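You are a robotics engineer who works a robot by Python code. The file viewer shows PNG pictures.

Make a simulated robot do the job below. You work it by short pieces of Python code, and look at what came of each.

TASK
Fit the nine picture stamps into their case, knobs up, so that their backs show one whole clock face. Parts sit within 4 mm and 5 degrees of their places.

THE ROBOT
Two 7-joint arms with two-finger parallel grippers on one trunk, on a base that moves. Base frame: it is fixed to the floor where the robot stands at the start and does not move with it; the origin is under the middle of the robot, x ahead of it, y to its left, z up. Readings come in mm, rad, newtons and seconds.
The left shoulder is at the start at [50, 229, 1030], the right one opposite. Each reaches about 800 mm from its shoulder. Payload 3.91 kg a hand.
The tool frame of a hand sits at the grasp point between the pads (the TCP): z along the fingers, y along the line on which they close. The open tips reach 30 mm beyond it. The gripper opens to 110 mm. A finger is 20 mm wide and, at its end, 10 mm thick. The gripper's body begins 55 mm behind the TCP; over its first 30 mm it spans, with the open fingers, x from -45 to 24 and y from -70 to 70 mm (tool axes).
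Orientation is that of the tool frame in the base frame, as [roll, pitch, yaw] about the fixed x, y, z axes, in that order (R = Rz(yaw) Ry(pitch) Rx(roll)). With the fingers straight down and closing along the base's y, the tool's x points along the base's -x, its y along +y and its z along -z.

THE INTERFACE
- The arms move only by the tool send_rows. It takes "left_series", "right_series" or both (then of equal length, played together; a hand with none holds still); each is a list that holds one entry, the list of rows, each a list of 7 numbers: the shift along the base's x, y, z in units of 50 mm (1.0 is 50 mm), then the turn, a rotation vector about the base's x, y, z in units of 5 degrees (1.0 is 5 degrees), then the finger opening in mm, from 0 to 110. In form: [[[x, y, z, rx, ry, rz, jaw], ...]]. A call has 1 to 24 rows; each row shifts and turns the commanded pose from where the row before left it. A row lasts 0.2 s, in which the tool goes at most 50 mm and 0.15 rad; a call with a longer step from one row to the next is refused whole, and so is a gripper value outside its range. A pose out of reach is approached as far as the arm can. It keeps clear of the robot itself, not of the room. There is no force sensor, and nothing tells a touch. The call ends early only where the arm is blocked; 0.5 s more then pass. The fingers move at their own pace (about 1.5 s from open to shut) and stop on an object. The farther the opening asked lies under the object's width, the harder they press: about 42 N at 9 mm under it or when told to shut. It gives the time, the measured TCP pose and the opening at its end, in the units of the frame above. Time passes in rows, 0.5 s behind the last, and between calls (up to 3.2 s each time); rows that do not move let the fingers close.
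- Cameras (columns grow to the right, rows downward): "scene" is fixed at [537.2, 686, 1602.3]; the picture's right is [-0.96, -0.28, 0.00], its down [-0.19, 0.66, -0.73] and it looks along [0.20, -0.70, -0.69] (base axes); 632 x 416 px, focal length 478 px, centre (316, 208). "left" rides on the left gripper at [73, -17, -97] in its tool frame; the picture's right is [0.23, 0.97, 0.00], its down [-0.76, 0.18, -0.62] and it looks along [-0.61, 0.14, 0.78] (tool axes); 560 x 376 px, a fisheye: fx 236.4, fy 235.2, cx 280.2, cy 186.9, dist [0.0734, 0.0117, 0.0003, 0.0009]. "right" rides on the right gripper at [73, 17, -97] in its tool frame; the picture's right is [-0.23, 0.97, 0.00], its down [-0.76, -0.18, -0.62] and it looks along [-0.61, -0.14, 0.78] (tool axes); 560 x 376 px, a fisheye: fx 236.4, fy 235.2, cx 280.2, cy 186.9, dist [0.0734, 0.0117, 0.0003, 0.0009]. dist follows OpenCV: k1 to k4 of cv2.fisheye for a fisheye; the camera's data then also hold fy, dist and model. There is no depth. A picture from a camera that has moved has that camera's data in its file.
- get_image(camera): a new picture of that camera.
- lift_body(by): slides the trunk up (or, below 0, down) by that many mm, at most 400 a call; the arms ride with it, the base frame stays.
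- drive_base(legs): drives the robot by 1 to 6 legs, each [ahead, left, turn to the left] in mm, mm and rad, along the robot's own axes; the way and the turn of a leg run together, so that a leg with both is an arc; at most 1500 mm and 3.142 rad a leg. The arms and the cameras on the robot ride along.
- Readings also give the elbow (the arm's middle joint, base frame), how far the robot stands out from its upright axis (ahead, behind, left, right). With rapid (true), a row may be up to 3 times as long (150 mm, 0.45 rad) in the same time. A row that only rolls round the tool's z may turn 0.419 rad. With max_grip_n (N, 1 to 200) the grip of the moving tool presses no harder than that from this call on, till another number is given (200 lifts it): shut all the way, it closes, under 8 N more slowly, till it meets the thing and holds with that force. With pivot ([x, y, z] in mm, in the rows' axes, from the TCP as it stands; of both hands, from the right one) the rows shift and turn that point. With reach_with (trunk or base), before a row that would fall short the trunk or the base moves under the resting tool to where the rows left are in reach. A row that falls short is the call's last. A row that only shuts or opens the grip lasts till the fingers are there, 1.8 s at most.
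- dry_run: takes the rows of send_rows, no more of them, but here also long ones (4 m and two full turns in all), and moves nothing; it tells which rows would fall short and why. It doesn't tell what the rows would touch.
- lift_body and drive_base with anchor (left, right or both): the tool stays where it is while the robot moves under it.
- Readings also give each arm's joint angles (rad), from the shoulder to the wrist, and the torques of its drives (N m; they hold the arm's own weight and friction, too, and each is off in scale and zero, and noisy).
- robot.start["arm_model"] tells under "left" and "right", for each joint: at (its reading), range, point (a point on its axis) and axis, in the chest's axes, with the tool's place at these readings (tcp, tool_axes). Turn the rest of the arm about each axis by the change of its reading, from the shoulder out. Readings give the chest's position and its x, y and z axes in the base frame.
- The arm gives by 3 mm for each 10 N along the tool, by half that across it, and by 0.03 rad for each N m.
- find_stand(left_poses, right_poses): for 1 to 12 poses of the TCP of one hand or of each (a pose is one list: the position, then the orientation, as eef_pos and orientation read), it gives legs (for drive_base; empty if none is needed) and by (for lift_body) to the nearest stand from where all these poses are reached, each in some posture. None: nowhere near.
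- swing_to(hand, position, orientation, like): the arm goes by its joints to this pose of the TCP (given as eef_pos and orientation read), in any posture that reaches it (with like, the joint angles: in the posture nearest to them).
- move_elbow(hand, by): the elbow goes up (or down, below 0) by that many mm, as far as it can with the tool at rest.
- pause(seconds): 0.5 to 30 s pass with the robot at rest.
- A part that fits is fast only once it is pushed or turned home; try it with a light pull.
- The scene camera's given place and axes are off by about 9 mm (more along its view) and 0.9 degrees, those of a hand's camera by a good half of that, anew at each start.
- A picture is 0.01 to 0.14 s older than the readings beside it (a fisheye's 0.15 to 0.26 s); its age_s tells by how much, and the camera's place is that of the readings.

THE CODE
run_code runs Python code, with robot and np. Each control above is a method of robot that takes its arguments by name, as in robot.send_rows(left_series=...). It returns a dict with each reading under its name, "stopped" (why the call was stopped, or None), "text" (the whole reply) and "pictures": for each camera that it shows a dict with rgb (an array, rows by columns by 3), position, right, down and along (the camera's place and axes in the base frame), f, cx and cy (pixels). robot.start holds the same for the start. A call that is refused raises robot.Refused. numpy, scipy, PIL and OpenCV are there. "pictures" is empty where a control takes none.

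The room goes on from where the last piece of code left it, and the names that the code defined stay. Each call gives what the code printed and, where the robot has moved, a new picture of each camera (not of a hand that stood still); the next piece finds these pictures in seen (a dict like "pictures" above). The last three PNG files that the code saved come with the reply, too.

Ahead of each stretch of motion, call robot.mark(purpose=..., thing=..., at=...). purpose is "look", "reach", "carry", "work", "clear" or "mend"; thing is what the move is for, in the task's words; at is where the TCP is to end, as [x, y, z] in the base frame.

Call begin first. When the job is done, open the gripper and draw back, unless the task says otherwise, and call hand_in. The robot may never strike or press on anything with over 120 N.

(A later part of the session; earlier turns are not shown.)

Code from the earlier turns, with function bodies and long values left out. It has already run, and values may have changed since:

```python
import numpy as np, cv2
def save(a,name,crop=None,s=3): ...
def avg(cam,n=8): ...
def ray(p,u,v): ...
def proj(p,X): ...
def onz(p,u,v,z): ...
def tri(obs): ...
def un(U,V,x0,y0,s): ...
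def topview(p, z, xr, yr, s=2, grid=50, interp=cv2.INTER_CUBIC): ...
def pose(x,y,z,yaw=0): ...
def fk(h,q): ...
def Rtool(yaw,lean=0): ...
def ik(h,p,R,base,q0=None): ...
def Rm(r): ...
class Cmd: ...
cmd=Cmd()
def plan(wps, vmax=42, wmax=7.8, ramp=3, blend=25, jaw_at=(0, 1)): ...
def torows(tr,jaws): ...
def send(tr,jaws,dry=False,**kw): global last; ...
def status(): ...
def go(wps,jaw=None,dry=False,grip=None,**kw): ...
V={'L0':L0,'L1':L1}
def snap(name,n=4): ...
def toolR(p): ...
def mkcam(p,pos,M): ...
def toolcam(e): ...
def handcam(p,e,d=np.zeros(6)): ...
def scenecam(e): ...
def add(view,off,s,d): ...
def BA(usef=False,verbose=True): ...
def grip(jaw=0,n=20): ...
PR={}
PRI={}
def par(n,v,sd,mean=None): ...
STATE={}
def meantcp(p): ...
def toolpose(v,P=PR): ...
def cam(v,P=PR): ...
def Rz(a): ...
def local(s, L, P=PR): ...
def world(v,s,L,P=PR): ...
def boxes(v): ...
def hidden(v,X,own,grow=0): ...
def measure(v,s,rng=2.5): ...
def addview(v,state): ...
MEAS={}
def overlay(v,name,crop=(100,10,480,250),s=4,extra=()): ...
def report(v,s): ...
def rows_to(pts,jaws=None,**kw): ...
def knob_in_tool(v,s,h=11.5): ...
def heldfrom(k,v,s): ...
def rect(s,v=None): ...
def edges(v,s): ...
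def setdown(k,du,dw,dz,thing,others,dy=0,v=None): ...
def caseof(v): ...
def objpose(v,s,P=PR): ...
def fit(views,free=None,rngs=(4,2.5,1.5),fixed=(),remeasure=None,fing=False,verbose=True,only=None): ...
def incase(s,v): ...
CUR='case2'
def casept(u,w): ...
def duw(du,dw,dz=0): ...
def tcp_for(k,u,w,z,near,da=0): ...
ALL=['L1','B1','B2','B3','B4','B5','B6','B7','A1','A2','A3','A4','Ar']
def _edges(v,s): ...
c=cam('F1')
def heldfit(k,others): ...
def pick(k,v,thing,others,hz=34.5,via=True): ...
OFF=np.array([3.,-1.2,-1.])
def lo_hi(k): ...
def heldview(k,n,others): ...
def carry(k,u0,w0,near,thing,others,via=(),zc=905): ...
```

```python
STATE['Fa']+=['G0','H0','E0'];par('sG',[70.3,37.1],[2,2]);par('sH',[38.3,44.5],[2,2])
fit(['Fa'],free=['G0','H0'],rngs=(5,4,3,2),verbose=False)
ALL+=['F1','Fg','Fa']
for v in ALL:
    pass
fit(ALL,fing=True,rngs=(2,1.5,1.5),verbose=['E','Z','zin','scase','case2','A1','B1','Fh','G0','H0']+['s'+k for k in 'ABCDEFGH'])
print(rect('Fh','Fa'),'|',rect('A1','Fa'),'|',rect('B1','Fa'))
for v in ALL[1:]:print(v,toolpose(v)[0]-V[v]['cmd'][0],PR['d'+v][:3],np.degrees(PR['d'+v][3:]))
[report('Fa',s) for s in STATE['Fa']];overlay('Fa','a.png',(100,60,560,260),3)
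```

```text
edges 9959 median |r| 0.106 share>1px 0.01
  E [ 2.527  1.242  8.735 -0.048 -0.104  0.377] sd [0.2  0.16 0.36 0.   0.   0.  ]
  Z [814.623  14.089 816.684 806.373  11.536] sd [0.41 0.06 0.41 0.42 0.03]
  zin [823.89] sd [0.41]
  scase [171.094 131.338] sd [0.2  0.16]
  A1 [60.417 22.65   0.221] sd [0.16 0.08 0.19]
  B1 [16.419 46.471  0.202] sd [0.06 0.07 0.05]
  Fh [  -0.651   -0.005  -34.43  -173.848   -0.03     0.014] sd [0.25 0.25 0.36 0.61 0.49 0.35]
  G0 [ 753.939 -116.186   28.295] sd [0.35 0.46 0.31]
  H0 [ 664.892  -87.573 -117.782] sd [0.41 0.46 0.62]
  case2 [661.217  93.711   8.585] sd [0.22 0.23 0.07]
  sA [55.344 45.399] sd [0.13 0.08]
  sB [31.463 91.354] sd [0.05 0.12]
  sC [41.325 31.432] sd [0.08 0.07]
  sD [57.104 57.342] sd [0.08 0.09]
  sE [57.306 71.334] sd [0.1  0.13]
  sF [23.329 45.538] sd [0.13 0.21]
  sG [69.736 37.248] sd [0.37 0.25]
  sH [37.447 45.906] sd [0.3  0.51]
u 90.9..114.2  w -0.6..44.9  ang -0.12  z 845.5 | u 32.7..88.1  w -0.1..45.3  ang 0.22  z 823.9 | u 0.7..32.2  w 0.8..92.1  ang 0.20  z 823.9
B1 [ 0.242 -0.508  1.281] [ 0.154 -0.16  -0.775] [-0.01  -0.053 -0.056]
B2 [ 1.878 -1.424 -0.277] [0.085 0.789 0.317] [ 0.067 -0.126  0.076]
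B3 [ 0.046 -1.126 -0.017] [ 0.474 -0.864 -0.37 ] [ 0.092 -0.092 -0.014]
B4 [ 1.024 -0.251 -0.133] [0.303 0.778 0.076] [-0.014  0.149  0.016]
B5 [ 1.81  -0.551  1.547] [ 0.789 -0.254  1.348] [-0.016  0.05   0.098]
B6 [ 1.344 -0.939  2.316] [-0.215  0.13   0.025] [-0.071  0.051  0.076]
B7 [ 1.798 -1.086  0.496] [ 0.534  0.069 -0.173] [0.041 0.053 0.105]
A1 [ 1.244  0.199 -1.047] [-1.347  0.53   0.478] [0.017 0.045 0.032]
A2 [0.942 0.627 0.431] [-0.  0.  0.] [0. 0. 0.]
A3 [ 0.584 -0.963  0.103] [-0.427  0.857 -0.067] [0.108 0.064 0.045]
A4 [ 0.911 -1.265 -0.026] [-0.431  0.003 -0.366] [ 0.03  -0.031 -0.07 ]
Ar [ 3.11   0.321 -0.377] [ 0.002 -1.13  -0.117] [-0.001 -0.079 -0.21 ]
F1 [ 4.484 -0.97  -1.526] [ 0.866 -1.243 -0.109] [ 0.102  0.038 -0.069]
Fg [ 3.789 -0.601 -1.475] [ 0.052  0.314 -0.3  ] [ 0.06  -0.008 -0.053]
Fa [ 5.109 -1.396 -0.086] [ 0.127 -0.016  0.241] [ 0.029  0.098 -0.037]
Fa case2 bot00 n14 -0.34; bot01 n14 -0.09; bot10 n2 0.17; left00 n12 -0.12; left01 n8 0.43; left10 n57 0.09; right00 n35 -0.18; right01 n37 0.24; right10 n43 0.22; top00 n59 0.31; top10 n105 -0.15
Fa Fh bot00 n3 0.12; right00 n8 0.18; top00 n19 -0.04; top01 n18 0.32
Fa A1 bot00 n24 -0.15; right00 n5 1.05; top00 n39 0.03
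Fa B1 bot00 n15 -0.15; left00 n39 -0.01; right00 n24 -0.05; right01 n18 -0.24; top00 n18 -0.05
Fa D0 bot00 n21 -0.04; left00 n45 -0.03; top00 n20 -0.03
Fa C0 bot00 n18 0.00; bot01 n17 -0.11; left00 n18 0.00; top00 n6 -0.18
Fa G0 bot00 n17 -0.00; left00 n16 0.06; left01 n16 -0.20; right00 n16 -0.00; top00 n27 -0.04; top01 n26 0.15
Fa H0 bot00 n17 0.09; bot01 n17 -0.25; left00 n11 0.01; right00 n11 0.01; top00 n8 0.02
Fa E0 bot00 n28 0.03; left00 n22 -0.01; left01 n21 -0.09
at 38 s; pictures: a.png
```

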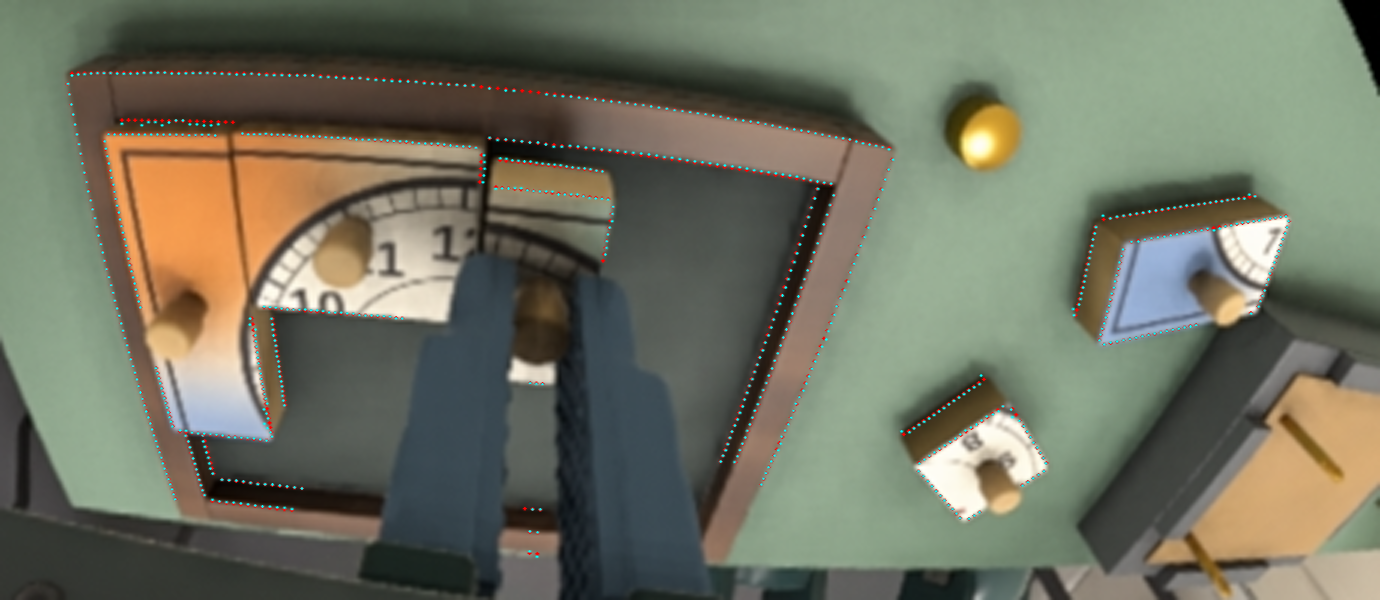

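```python
def lower(k,v,entry,final,thing,others,zend=826.,da=0):
    # entry, final: wanted left and top edge (u0,w0) on passing the rims and at the end
    q=incase(k+'h',v);w_,h_=PR['s'+k];cur=np.array([q[0]-w_/2,q[1]-h_/2]);e=np.array(entry)-cur;f=np.array(final)-cur
    p0=cmd.p.copy();y=cmd.yaw-q[2]+da;dz=zend-q[3]
    pts=[(p0+duw(*e,-1.5),y),(p0+duw(*e,dz*.33),y),(p0+duw(*e,dz*.62),y),(p0+duw(*(e+f)/2,dz*.85),y),(p0+duw(*f,dz),y)]
    print('entry',e,'final',f,dz);robot.mark(purpose="carry",thing=thing,at=list(pts[-1][0]));rows_to(pts);heldview(k,k+'b',others)
lower('F','Fa',(89.6,1.6),(88.8,.9),"narrow picture stamp with 12, 1",['A1','B1','D0','C0'])
```

```text
entry [-1.26   2.213] final [-2.06   1.513] -19.522111410231446
t 39.7 tcp [703.2, 87.1, 858.9] err [ 4.1    0.508 -1.613] rot err [-0.027 -0.173  0.135] open 10.8 
 q [1.951, 1.641, -1.878, 2.059, -1.562, 1.642, 0.469] elbow [424.7, 192.2, 1026.5] chest [369.0, -346.5, 1033.4]
edges 712 median |r| 0.146 share>1px 0.02
  dFb [ 0.801  0.2    1.335  0.049  0.039 -0.031] sd [0.04 0.07 0.05 0.   0.   0.  ]
true-cmd [ 4.989 -0.146 -0.698] 
held u 87.5..110.9  w 0.9..46.4  ang -0.11  z 825.4
Fb case2 bot01 n2 -0.02; left00 n4 -0.14; left01 n5 0.61; left10 n50 0.03; right00 n35 -0.23; right01 n33 0.21; right10 n49 0.07; top00 n66 0.39; top10 n122 -0.16
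Fb Fh bot00 n3 0.13; right00 n9 0.11; top00 n17 -0.01
Fb A1 bot00 n25 -0.06; top00 n44 -0.18
Fb B1 bot00 n16 -0.20; left00 n41 -0.05; right00 n25 -0.13; right01 n18 -0.19; top00 n21 0.01
at 40 s; pictures: scene, left, a.png
```

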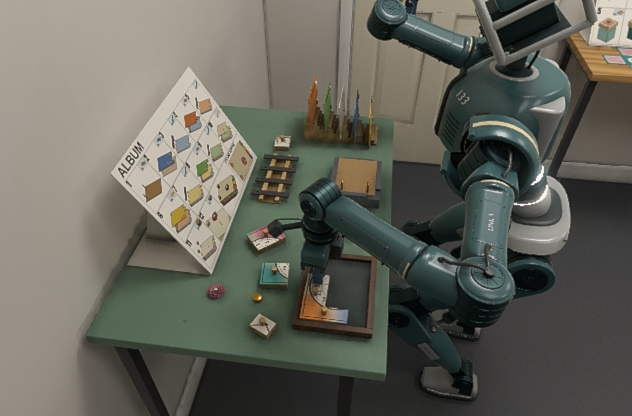

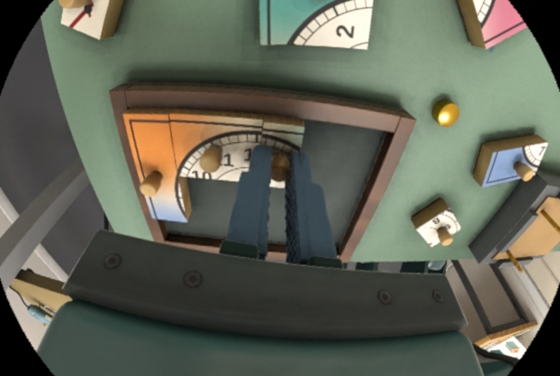

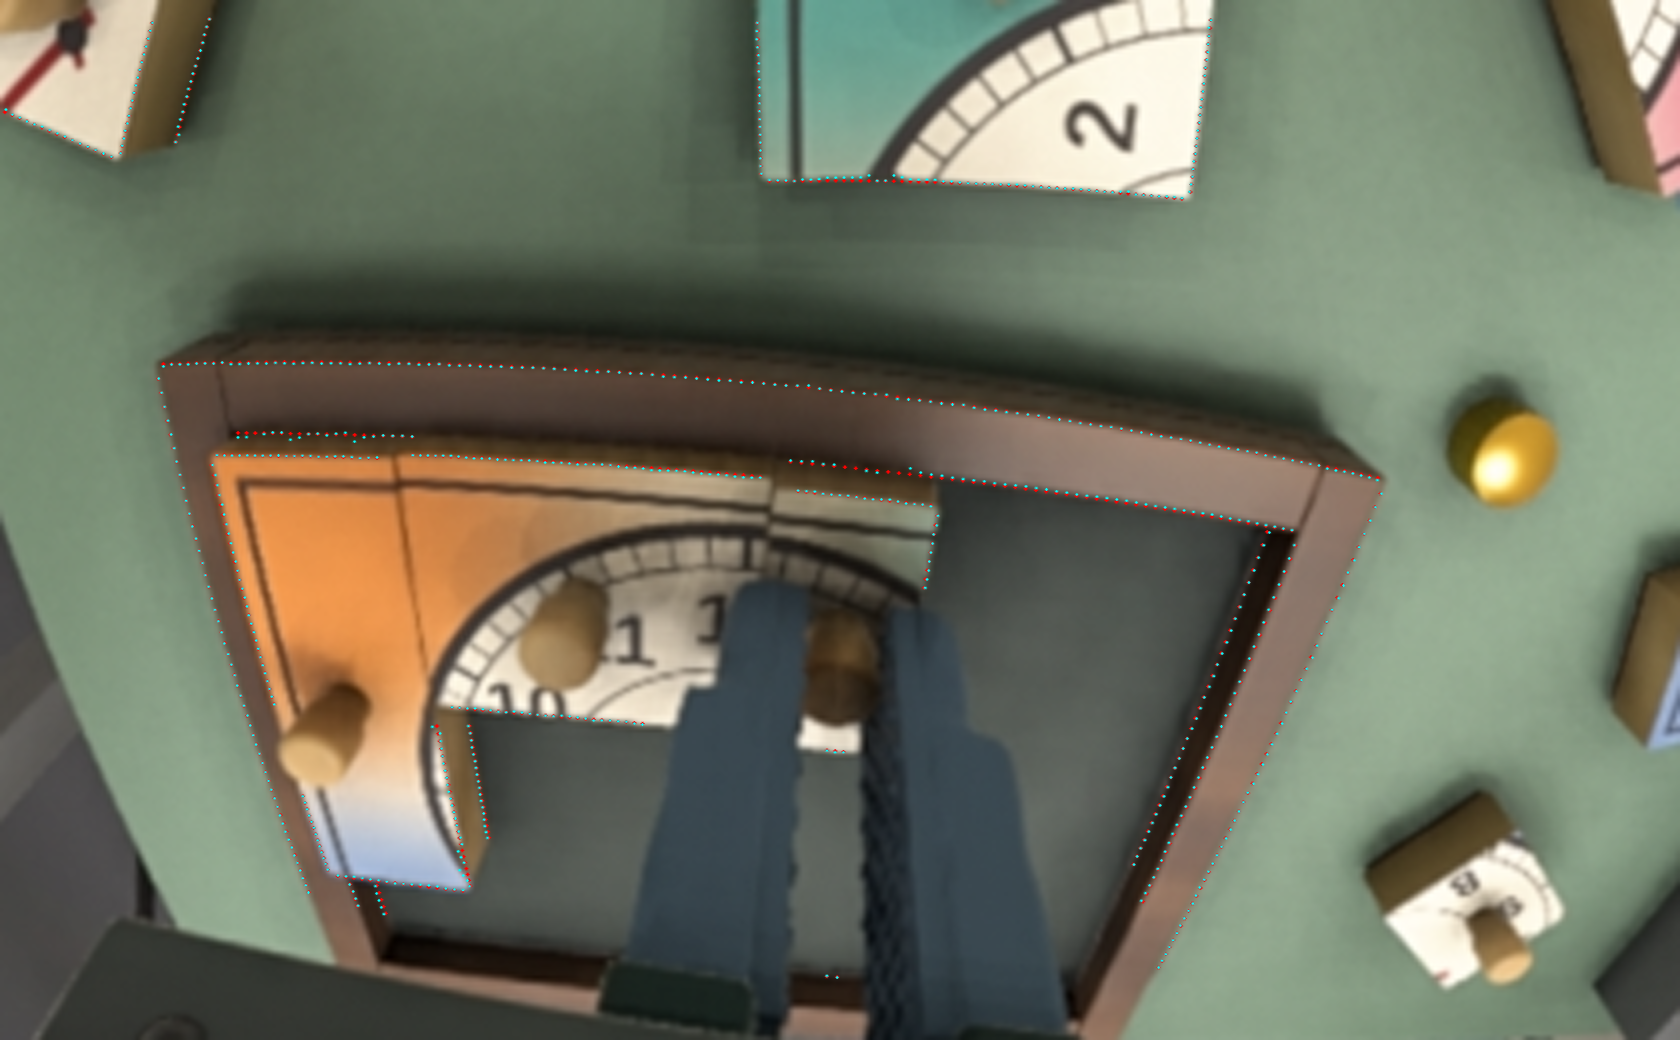

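```python
NCASE=[2]
def newcase():
    global CUR
    NCASE[0]+=1;n='case%d'%NCASE[0];par(n,PR[CUR],[1.5,1.5,.7]);CUR=n
def setdown(k,v,du,dw,thing,others,dy=0,jaw=24):
    q=incase(k+'h',v);dz=PR['zin'][0]-q[3]-.2;p0=cmd.p.copy();y=cmd.yaw+dy
    robot.mark(purpose="carry",thing=thing,at=list(p0+duw(du,dw,dz)))
    rows_to([(p0+duw(du,dw,dz),y),(p0+duw(du,dw,dz),y)],[0,jaw])
    par(k+'1',[q[0]+du*.7,q[1]+dw*.7,q[2]+dy],[1,1,1]);newcase()
    n=k+'r';snap(n);addview(n,[CUR,k+'1']+others)
    fit([n],free=['d'+n],rngs=(4,3),verbose=False);fit([n],free=['d'+n,CUR,k+'1'],rngs=(2.5,2,1.5))
    print('true-cmd',toolpose(n)[0]-cmd.p,'\n',k,rect(k+'1',n));report(n,k+'1');overlay(n,'a.png',(70,0,490,260),4)
par('A1',[59.9,22.75,.2],[1,1,1])
setdown('F','Fb',0,0,"narrow picture stamp with 12, 1",['A1','B1','D0','C0','G0','H0','E0'])
```

```text
t 40.6 tcp [703.0, 86.9, 856.5] err [ 3.9    0.308 -2.317] rot err [-0.027 -0.173  0.135] open 23.7 
 q [1.946, 1.641, -1.881, 2.059, -1.566, 1.635, 0.469] elbow [419.6, 191.7, 1025.5] chest [368.9, -346.5, 1033.3]
edges 982 median |r| 0.123 share>1px 0.01
  dFr [1.042 0.388 0.346 0.084 0.015 0.02 ] sd [0.05 0.06 0.04 0.   0.   0.  ]
  case3 [661.14   93.797   8.636] sd [0.05 0.07 0.03]
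  F1 [98.964 23.262  0.048] sd [0.21 0.08 0.57]
true-cmd [ 4.931  0.392 -2.041] 
 F u 87.3..110.6  w 0.5..46.0  ang 0.05  z 823.9
Fr F1 bot00 n15 -0.17; right00 n9 0.01; top00 n19 -0.07
at 41 s; pictures: scene, left, a.png
```

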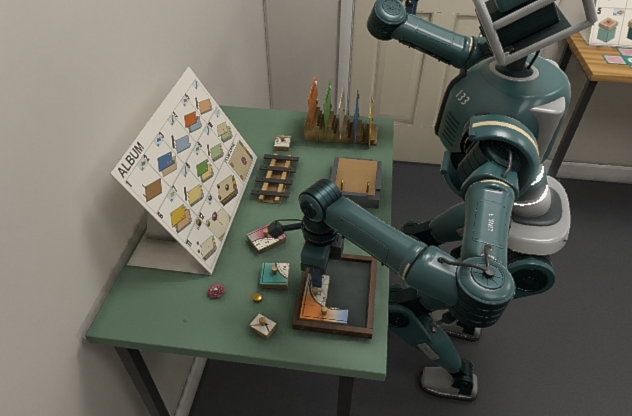

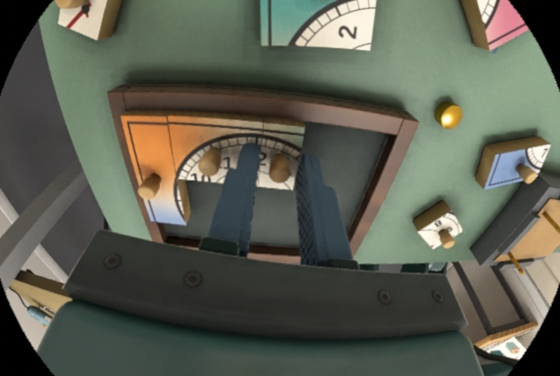

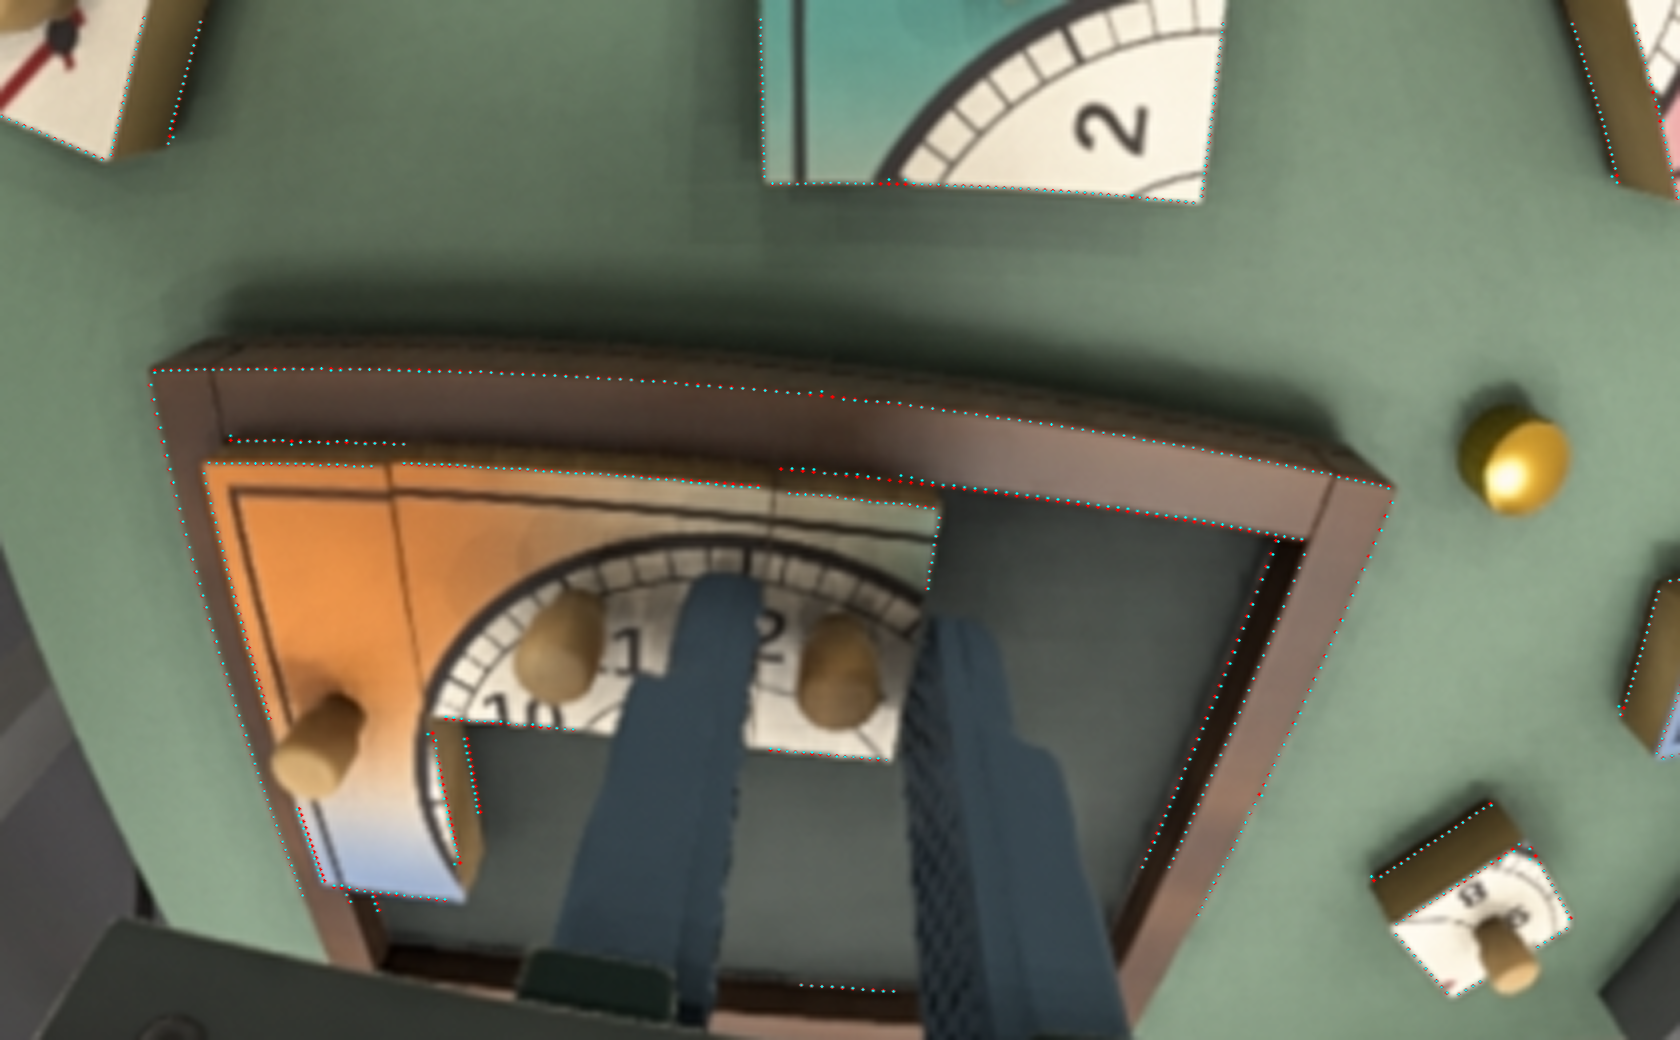

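```python
def approach(k,yaw,thing,others,prev,hz=58,via=(),zc=905,jaw=28):
    o,_=objpose(None,k+'0');t=o+[0,0,hz]-OFF
    w=[(np.r_[cmd.p[:2],zc],cmd.yaw,0)]+list(via)+[(np.r_[t[:2],max(zc,t[2]+10)],yaw,0),(t,yaw,0)]
    tr=plan(w,blend=25,vmax=40);jaws=[cmd.jaw]*2+[jaw]*(len(tr)-2);rows=torows(tr,jaws);txt=robot.dry_run(left_series=[rows[:24]])['text'];print(len(rows),txt)
    if 'every row' not in txt:return
    robot.mark(purpose="reach",thing=thing,at=list(t+OFF));send(tr,jaws)
    n=k+'v';snap(n);addview(n,others+[k+'0'])
    fit([n],free=['d'+n],rngs=(5,3,2),verbose=False);fit([n],free=['d'+n,k+'0','s'+k],rngs=(2.5,2,1.5))
    print('knob in tool',knob_in_tool(n,k+'0'));report(n,k+'0');overlay(n,'a.png',(70,0,490,260),4)
OFF=np.array([4.5,-.5,-1.])
approach('H',150,"picture stamp with 8, 9",[CUR,'G0'],'F')
```

```text
9 every row is in reach
t 42.9 tcp [664.4, -88.3, 874.0] err [ 4.008 -1.227  0.377] rot err [-0.001  0.067 -0.195] open 27.7 
 q [1.977, 1.293, -1.866, 2.436, -1.424, 1.552, 0.606] elbow [518.6, 174.3, 1067.5] chest [370.1, -346.9, 1032.7]
edges 362 median |r| 0.131 share>1px 0.02
  dHv [ 0.027  0.049  0.362 -0.017  0.066  0.181] sd [0.11 0.1  0.21 0.   0.   0.  ]
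  H0 [ 664.875  -87.37  -117.778] sd [0.13 0.13 0.34]
  sH [37.342 45.411] sd [0.17 0.2 ]
knob in tool [-0.182 -1.277 48.562]
Hv H0 bot00 n11 0.03; left00 n33 -0.00; left01 n30 -0.09; right00 n19 -0.02; top00 n13 -0.00
at 43 s; pictures: scene, left, a.png
```

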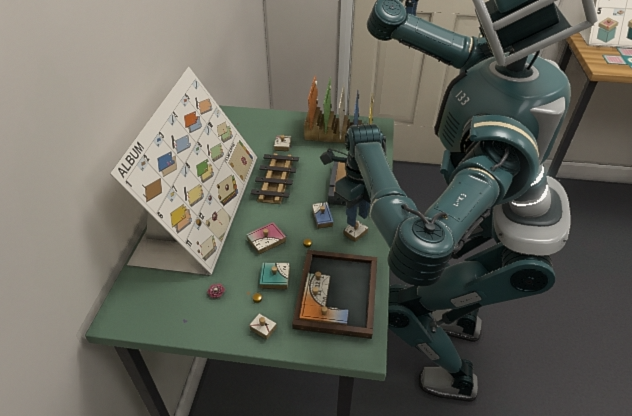

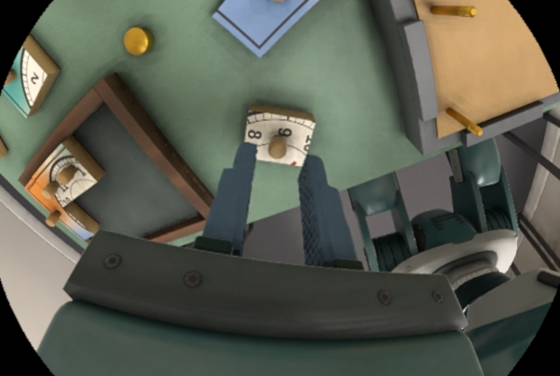

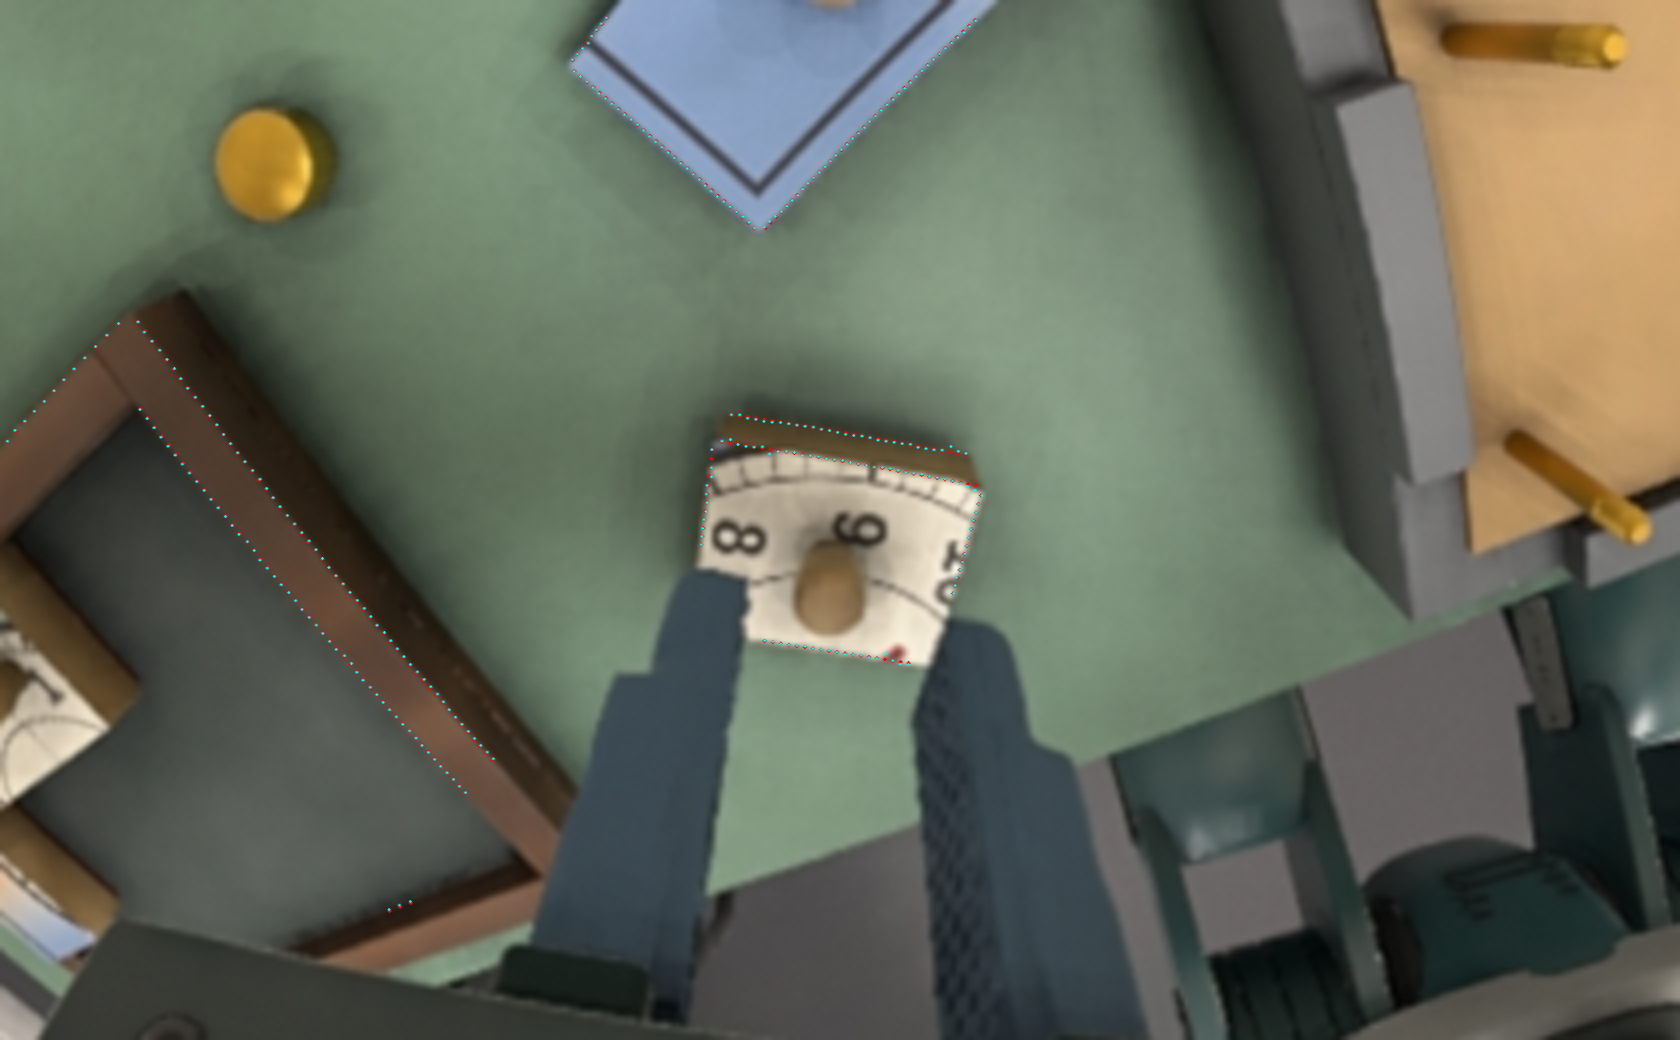

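```python
pick('H','Hv',"picture stamp with 8, 9",[CUR,'G0'])
```

```text
true-cmd [ 4.114 -1.479  1.063] move [  0.369   1.182 -25.563]
t 45.3 tcp [664.2, -87.3, 847.2] err [ 3.439 -1.409 -0.86 ] rot err [ 0.029 -0.017 -0.195] open 10.5 
 q [1.906, 1.302, -1.904, 2.443, -1.524, 1.497, 0.606] elbow [516.8, 175.3, 1057.6] chest [369.9, -347.0, 1032.7]
before [ -0.087   0.552 -33.342  92.228   0.      0.   ] true-cmd [ 4.338 -0.943 -0.096]
edges 377 median |r| 0.147 share>1px 0.01
  Hh [ -0.606  -0.136 -33.188  92.276   0.038   0.035] sd [0.16 0.11 0.31 0.37 0.49 0.41]
Hg Hh bot00 n12 0.07; left00 n38 -0.00; left01 n35 0.02; top00 n13 0.12
at 45 s; pictures: scene, left, a.png
```

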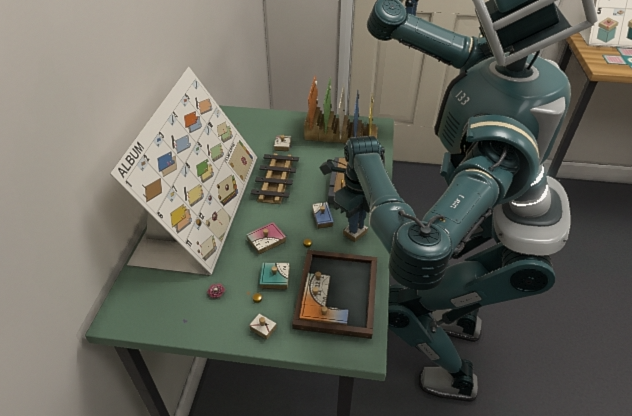

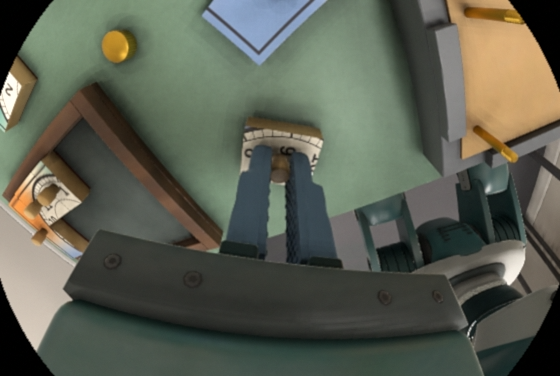

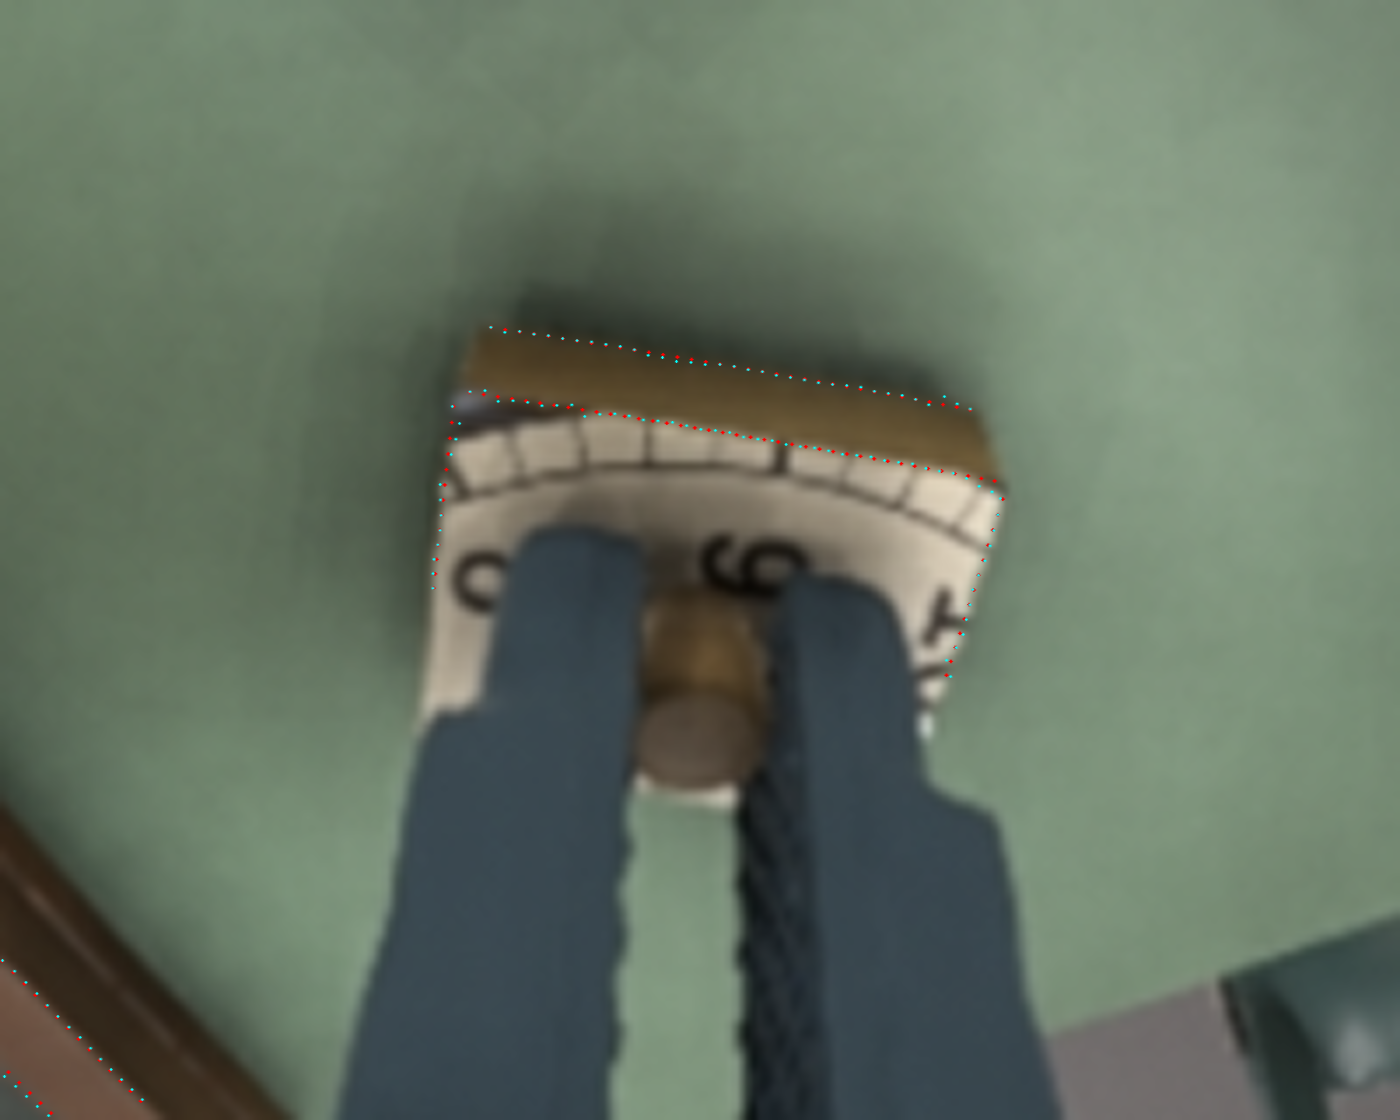

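```python
carry('H',35,48.5,276,"picture stamp with 8, 9",['A1','B1','F1','D0','C0'],zc=900)
```

```text
[646.581 124.393 878.688] 276.36032819594857
20 every row is in reach
t 49.8 tcp [650.1, 125.5, 878.3] err [ 3.519  1.107 -0.388] rot err [-0.022  0.205 -0.447] open 10.5 
 q [2.077, 1.848, -1.85, 2.108, -1.578, 1.824, 1.958] elbow [366.3, 187.1, 995.9] chest [370.0, -346.9, 1032.4]
edges 707 median |r| 0.167 share>1px 0.07
  dHa [ 0.577 -0.51  -0.106  0.043  0.235  0.25 ] sd [0.08 0.06 0.08 0.   0.   0.  ]
true-cmd [ 4.448  0.913 -0.042] 
held u 33.5..70.9  w 48.6..94.0  ang -0.20  z 845.5
Ha case3 bot00 n68 -0.06; bot01 n7 -0.25; bot10 n78 0.05; left00 n70 -0.78; right00 n2 0.20; right01 n3 0.08; top10 n54 0.08
Ha Hh bot00 n12 0.25; left00 n35 0.22; left01 n35 0.34; top00 n12 -0.21
Ha A1 bot00 n2 -0.65; top00 n29 -0.33
Ha B1 bot00 n24 0.02; left00 n72 0.16; right00 n29 -0.20; top00 n20 0.04
Ha F1 right00 n3 0.30; top00 n9 -0.30
at 50 s; pictures: scene, left, a.png
```

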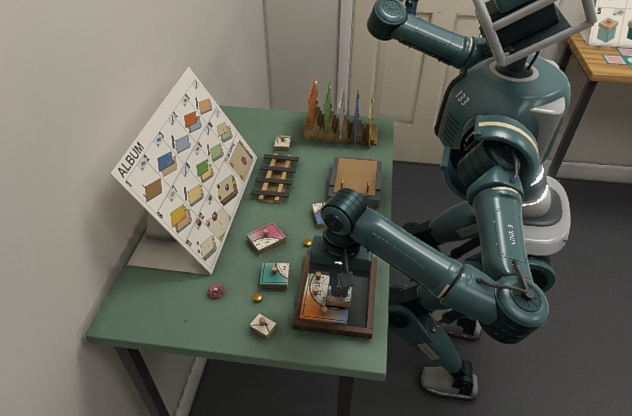

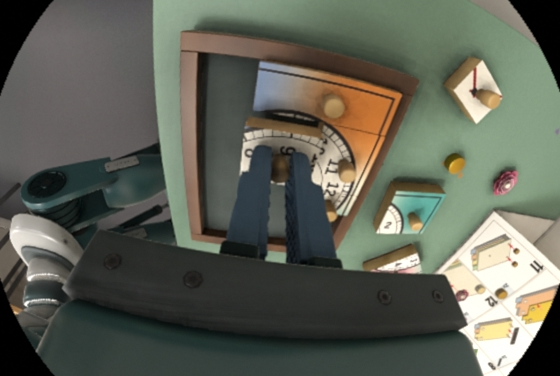

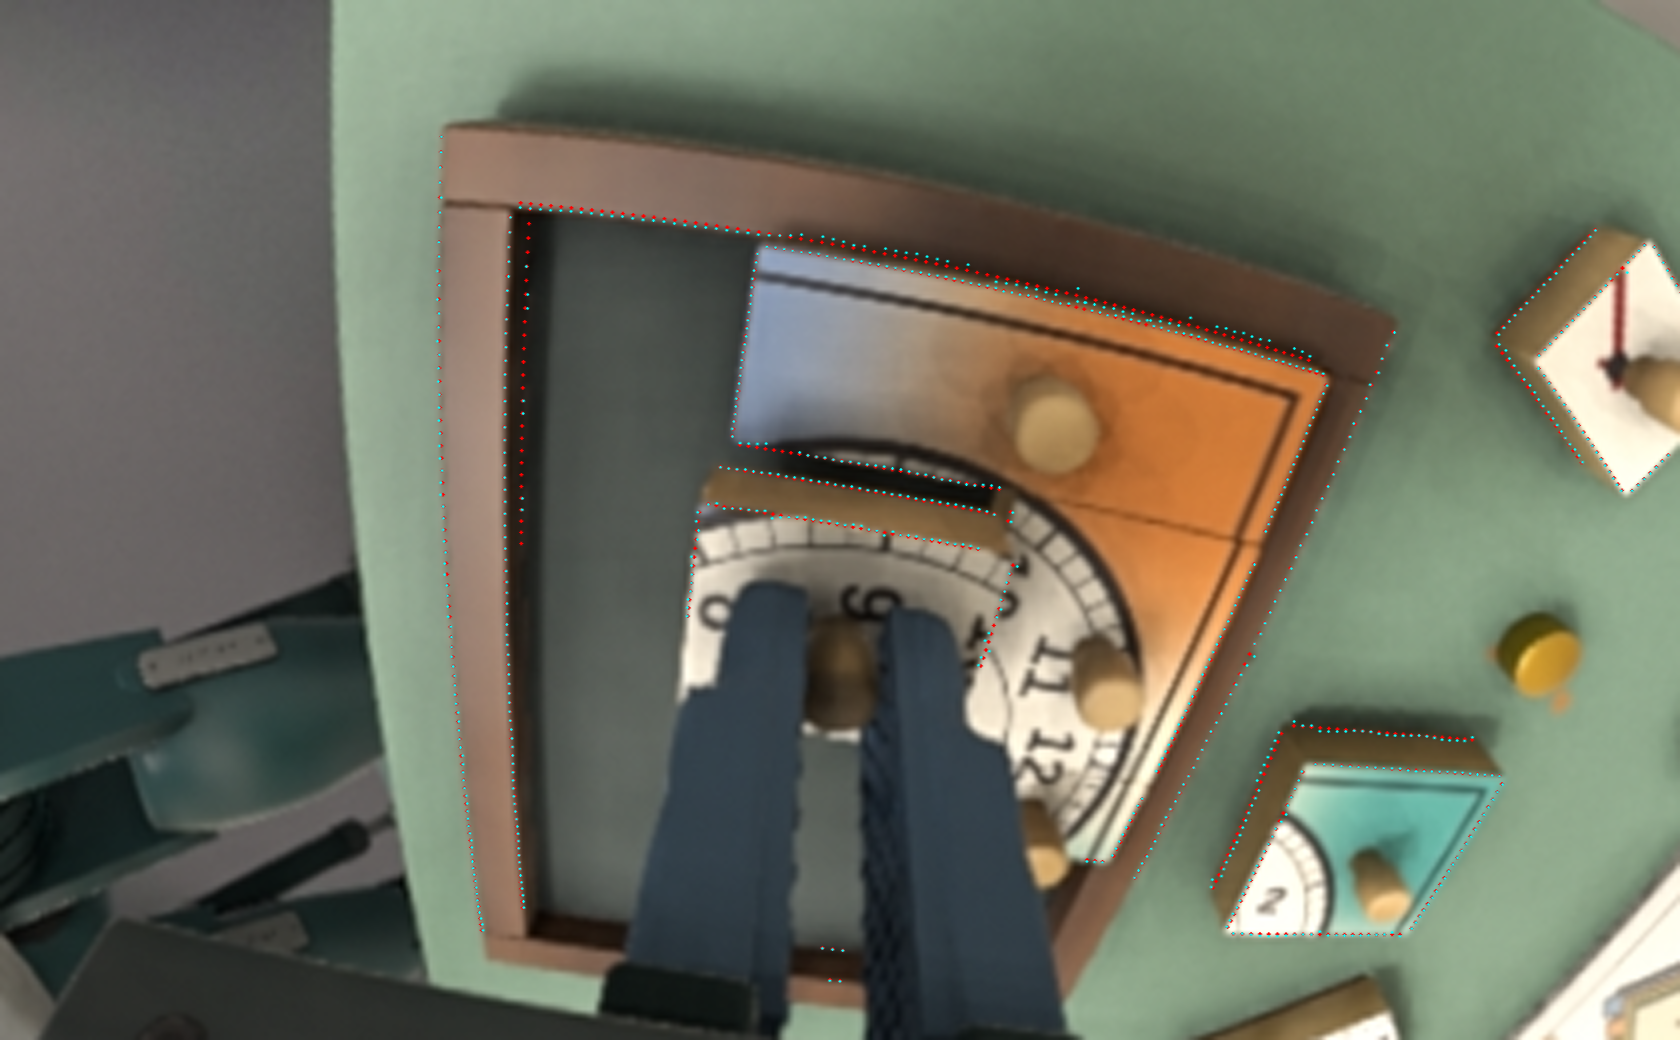

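```python
for k in 'AB':par(k+'1',PR[k+'1'],[.7,.7,.7])
fit(['Fr','Ha'],free=['dFr','dHa','B1','A1','F1',CUR],rngs=(2,1.5,1.5))
for k in 'BAF':print(k,rect(k+'1','Ha'))
print('held',rect('Hh','Ha'));report('Ha',CUR)
ub=lo_hi('B')[1];wa=lo_hi('A')[3]
lower('H','Ha',(ub+2,wa+2.2),(ub+.9,wa+.9),"picture stamp with 8, 9",['A1','B1','F1','D0','C0'])
```

```text
edges 1741 median |r| 0.135 share>1px 0.01
  dFr [1.043 0.392 0.403 0.091 0.028 0.014] sd [0.04 0.05 0.04 0.   0.   0.  ]
  dHa [ 0.485 -0.152 -0.162 -0.009  0.205  0.169] sd [0.11 0.1  0.08 0.   0.   0.  ]
  B1 [15.943 46.416  0.06 ] sd [0.06 0.07 0.09]
  A1 [59.9   22.859 -0.369] sd [0.7  0.06 0.19]
  F1 [98.851 23.308 -0.03 ] sd [0.21 0.08 0.57]
  case3 [661.142  93.688   8.639] sd [0.05 0.07 0.03]
B u 0.2..31.7  w 0.7..92.1  ang 0.06  z 823.9
A u 32.2..87.6  w 0.2..45.6  ang -0.37  z 823.9
F u 87.2..110.5  w 0.5..46.1  ang -0.03  z 823.9
held u 33.1..70.4  w 48.6..94.0  ang -0.28  z 845.4
Ha case3 bot00 n67 -0.07; bot01 n7 -0.34; bot10 n78 0.08; left00 n24 -0.07; right00 n3 0.10; right01 n3 -0.10; top10 n53 0.07
entry [ 0.574 -0.836] final [-0.526 -2.136] -19.404014695007163
t 51.3 tcp [651.0, 126.6, 857.5] err [ 2.386  1.366 -1.783] rot err [ 0.084  0.275 -0.155] open 10.5 
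 q [2.037, 1.859, -1.89, 2.108, -1.614, 1.752, 1.957] elbow [361.8, 183.5, 994.6] chest [370.0, -347.0, 1032.4]
edges 638 median |r| 0.114 share>1px 0.01
  dHb [-0.425  0.494 -0.171 -0.112  0.141  0.068] sd [0.06 0.04 0.06 0.   0.   0.  ]
true-cmd [ 3.002  1.54  -1.933] 
held u 32.1..69.4  w 47.8..93.2  ang 0.19  z 824.2
Hb case3 bot00 n64 -0.06; bot01 n15 -0.13; bot10 n71 0.06; left00 n27 0.04; top10 n55 0.00
Hb Hh bot00 n12 0.13; top00 n9 -0.13
Hb A1 bot00 n10 -0.23; top00 n30 -0.17
Hb B1 bot00 n26 -0.07; left00 n81 -0.07; top00 n23 -0.04
Hb F1 top00 n5 -0.30
at 51 s; pictures: scene, left, a.png
```

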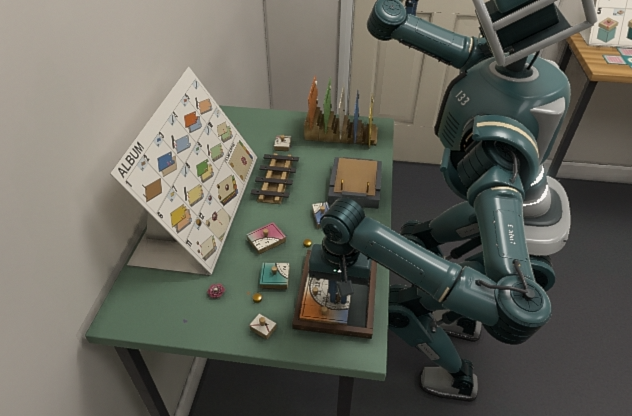

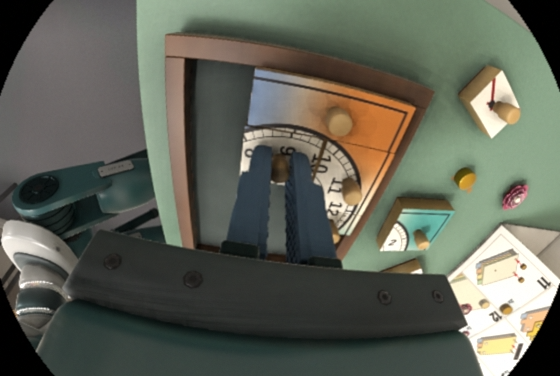

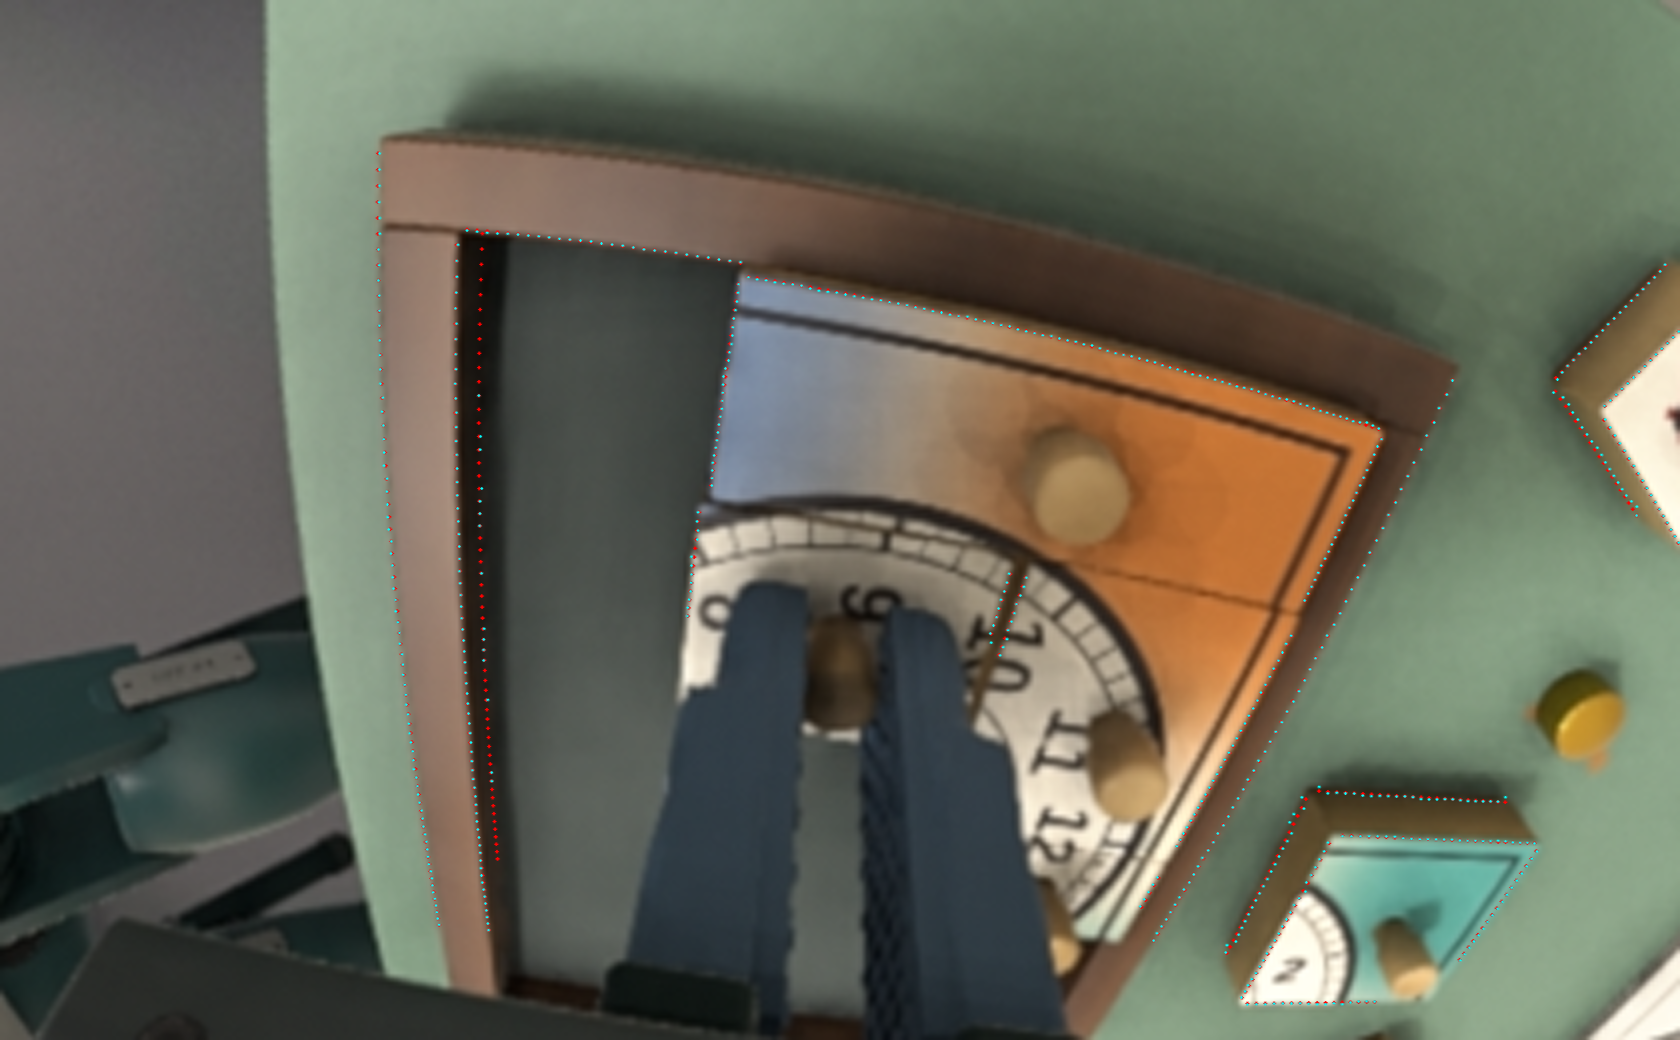

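```python
p0=cmd.p.copy();y=cmd.yaw-.15
robot.mark(purpose="carry",thing="picture stamp with 8, 9",at=list(p0+duw(0,-1.8,.5)))
rows_to([(p0+duw(0.1,-1.8,.6),y)]);heldview('H','Hc',['A1','B1','F1','D0','C0'])
```

```text
t 51.7 tcp [653.9, 125.9, 858.9] err [ 3.491  0.495 -0.983] rot err [ 0.021  0.325 -0.005] open 10.5 
 q [2.037, 1.852, -1.888, 2.101, -1.611, 1.752, 1.957] elbow [363.9, 184.6, 996.3] chest [370.1, -346.9, 1032.3]
edges 631 median |r| 0.105 share>1px 0.01
  dHc [-1.461  1.361 -1.408 -0.043  0.07   0.064] sd [0.06 0.04 0.06 0.   0.   0.  ]
true-cmd [ 1.879  1.582 -2.742] 
held u 32.0..69.3  w 47.1..92.5  ang 0.19  z 824.0
Hc case3 bot00 n64 -0.05; bot01 n12 -0.15; bot10 n70 0.09; left00 n27 0.01; top10 n55 0.03
Hc Hh bot00 n11 0.11
Hc A1 top00 n30 -0.12
Hc B1 bot00 n26 -0.05; left00 n82 -0.06; top00 n23 0.02
Hc F1 top00 n4 -0.22
at 52 s; pictures: scene, a.png
```

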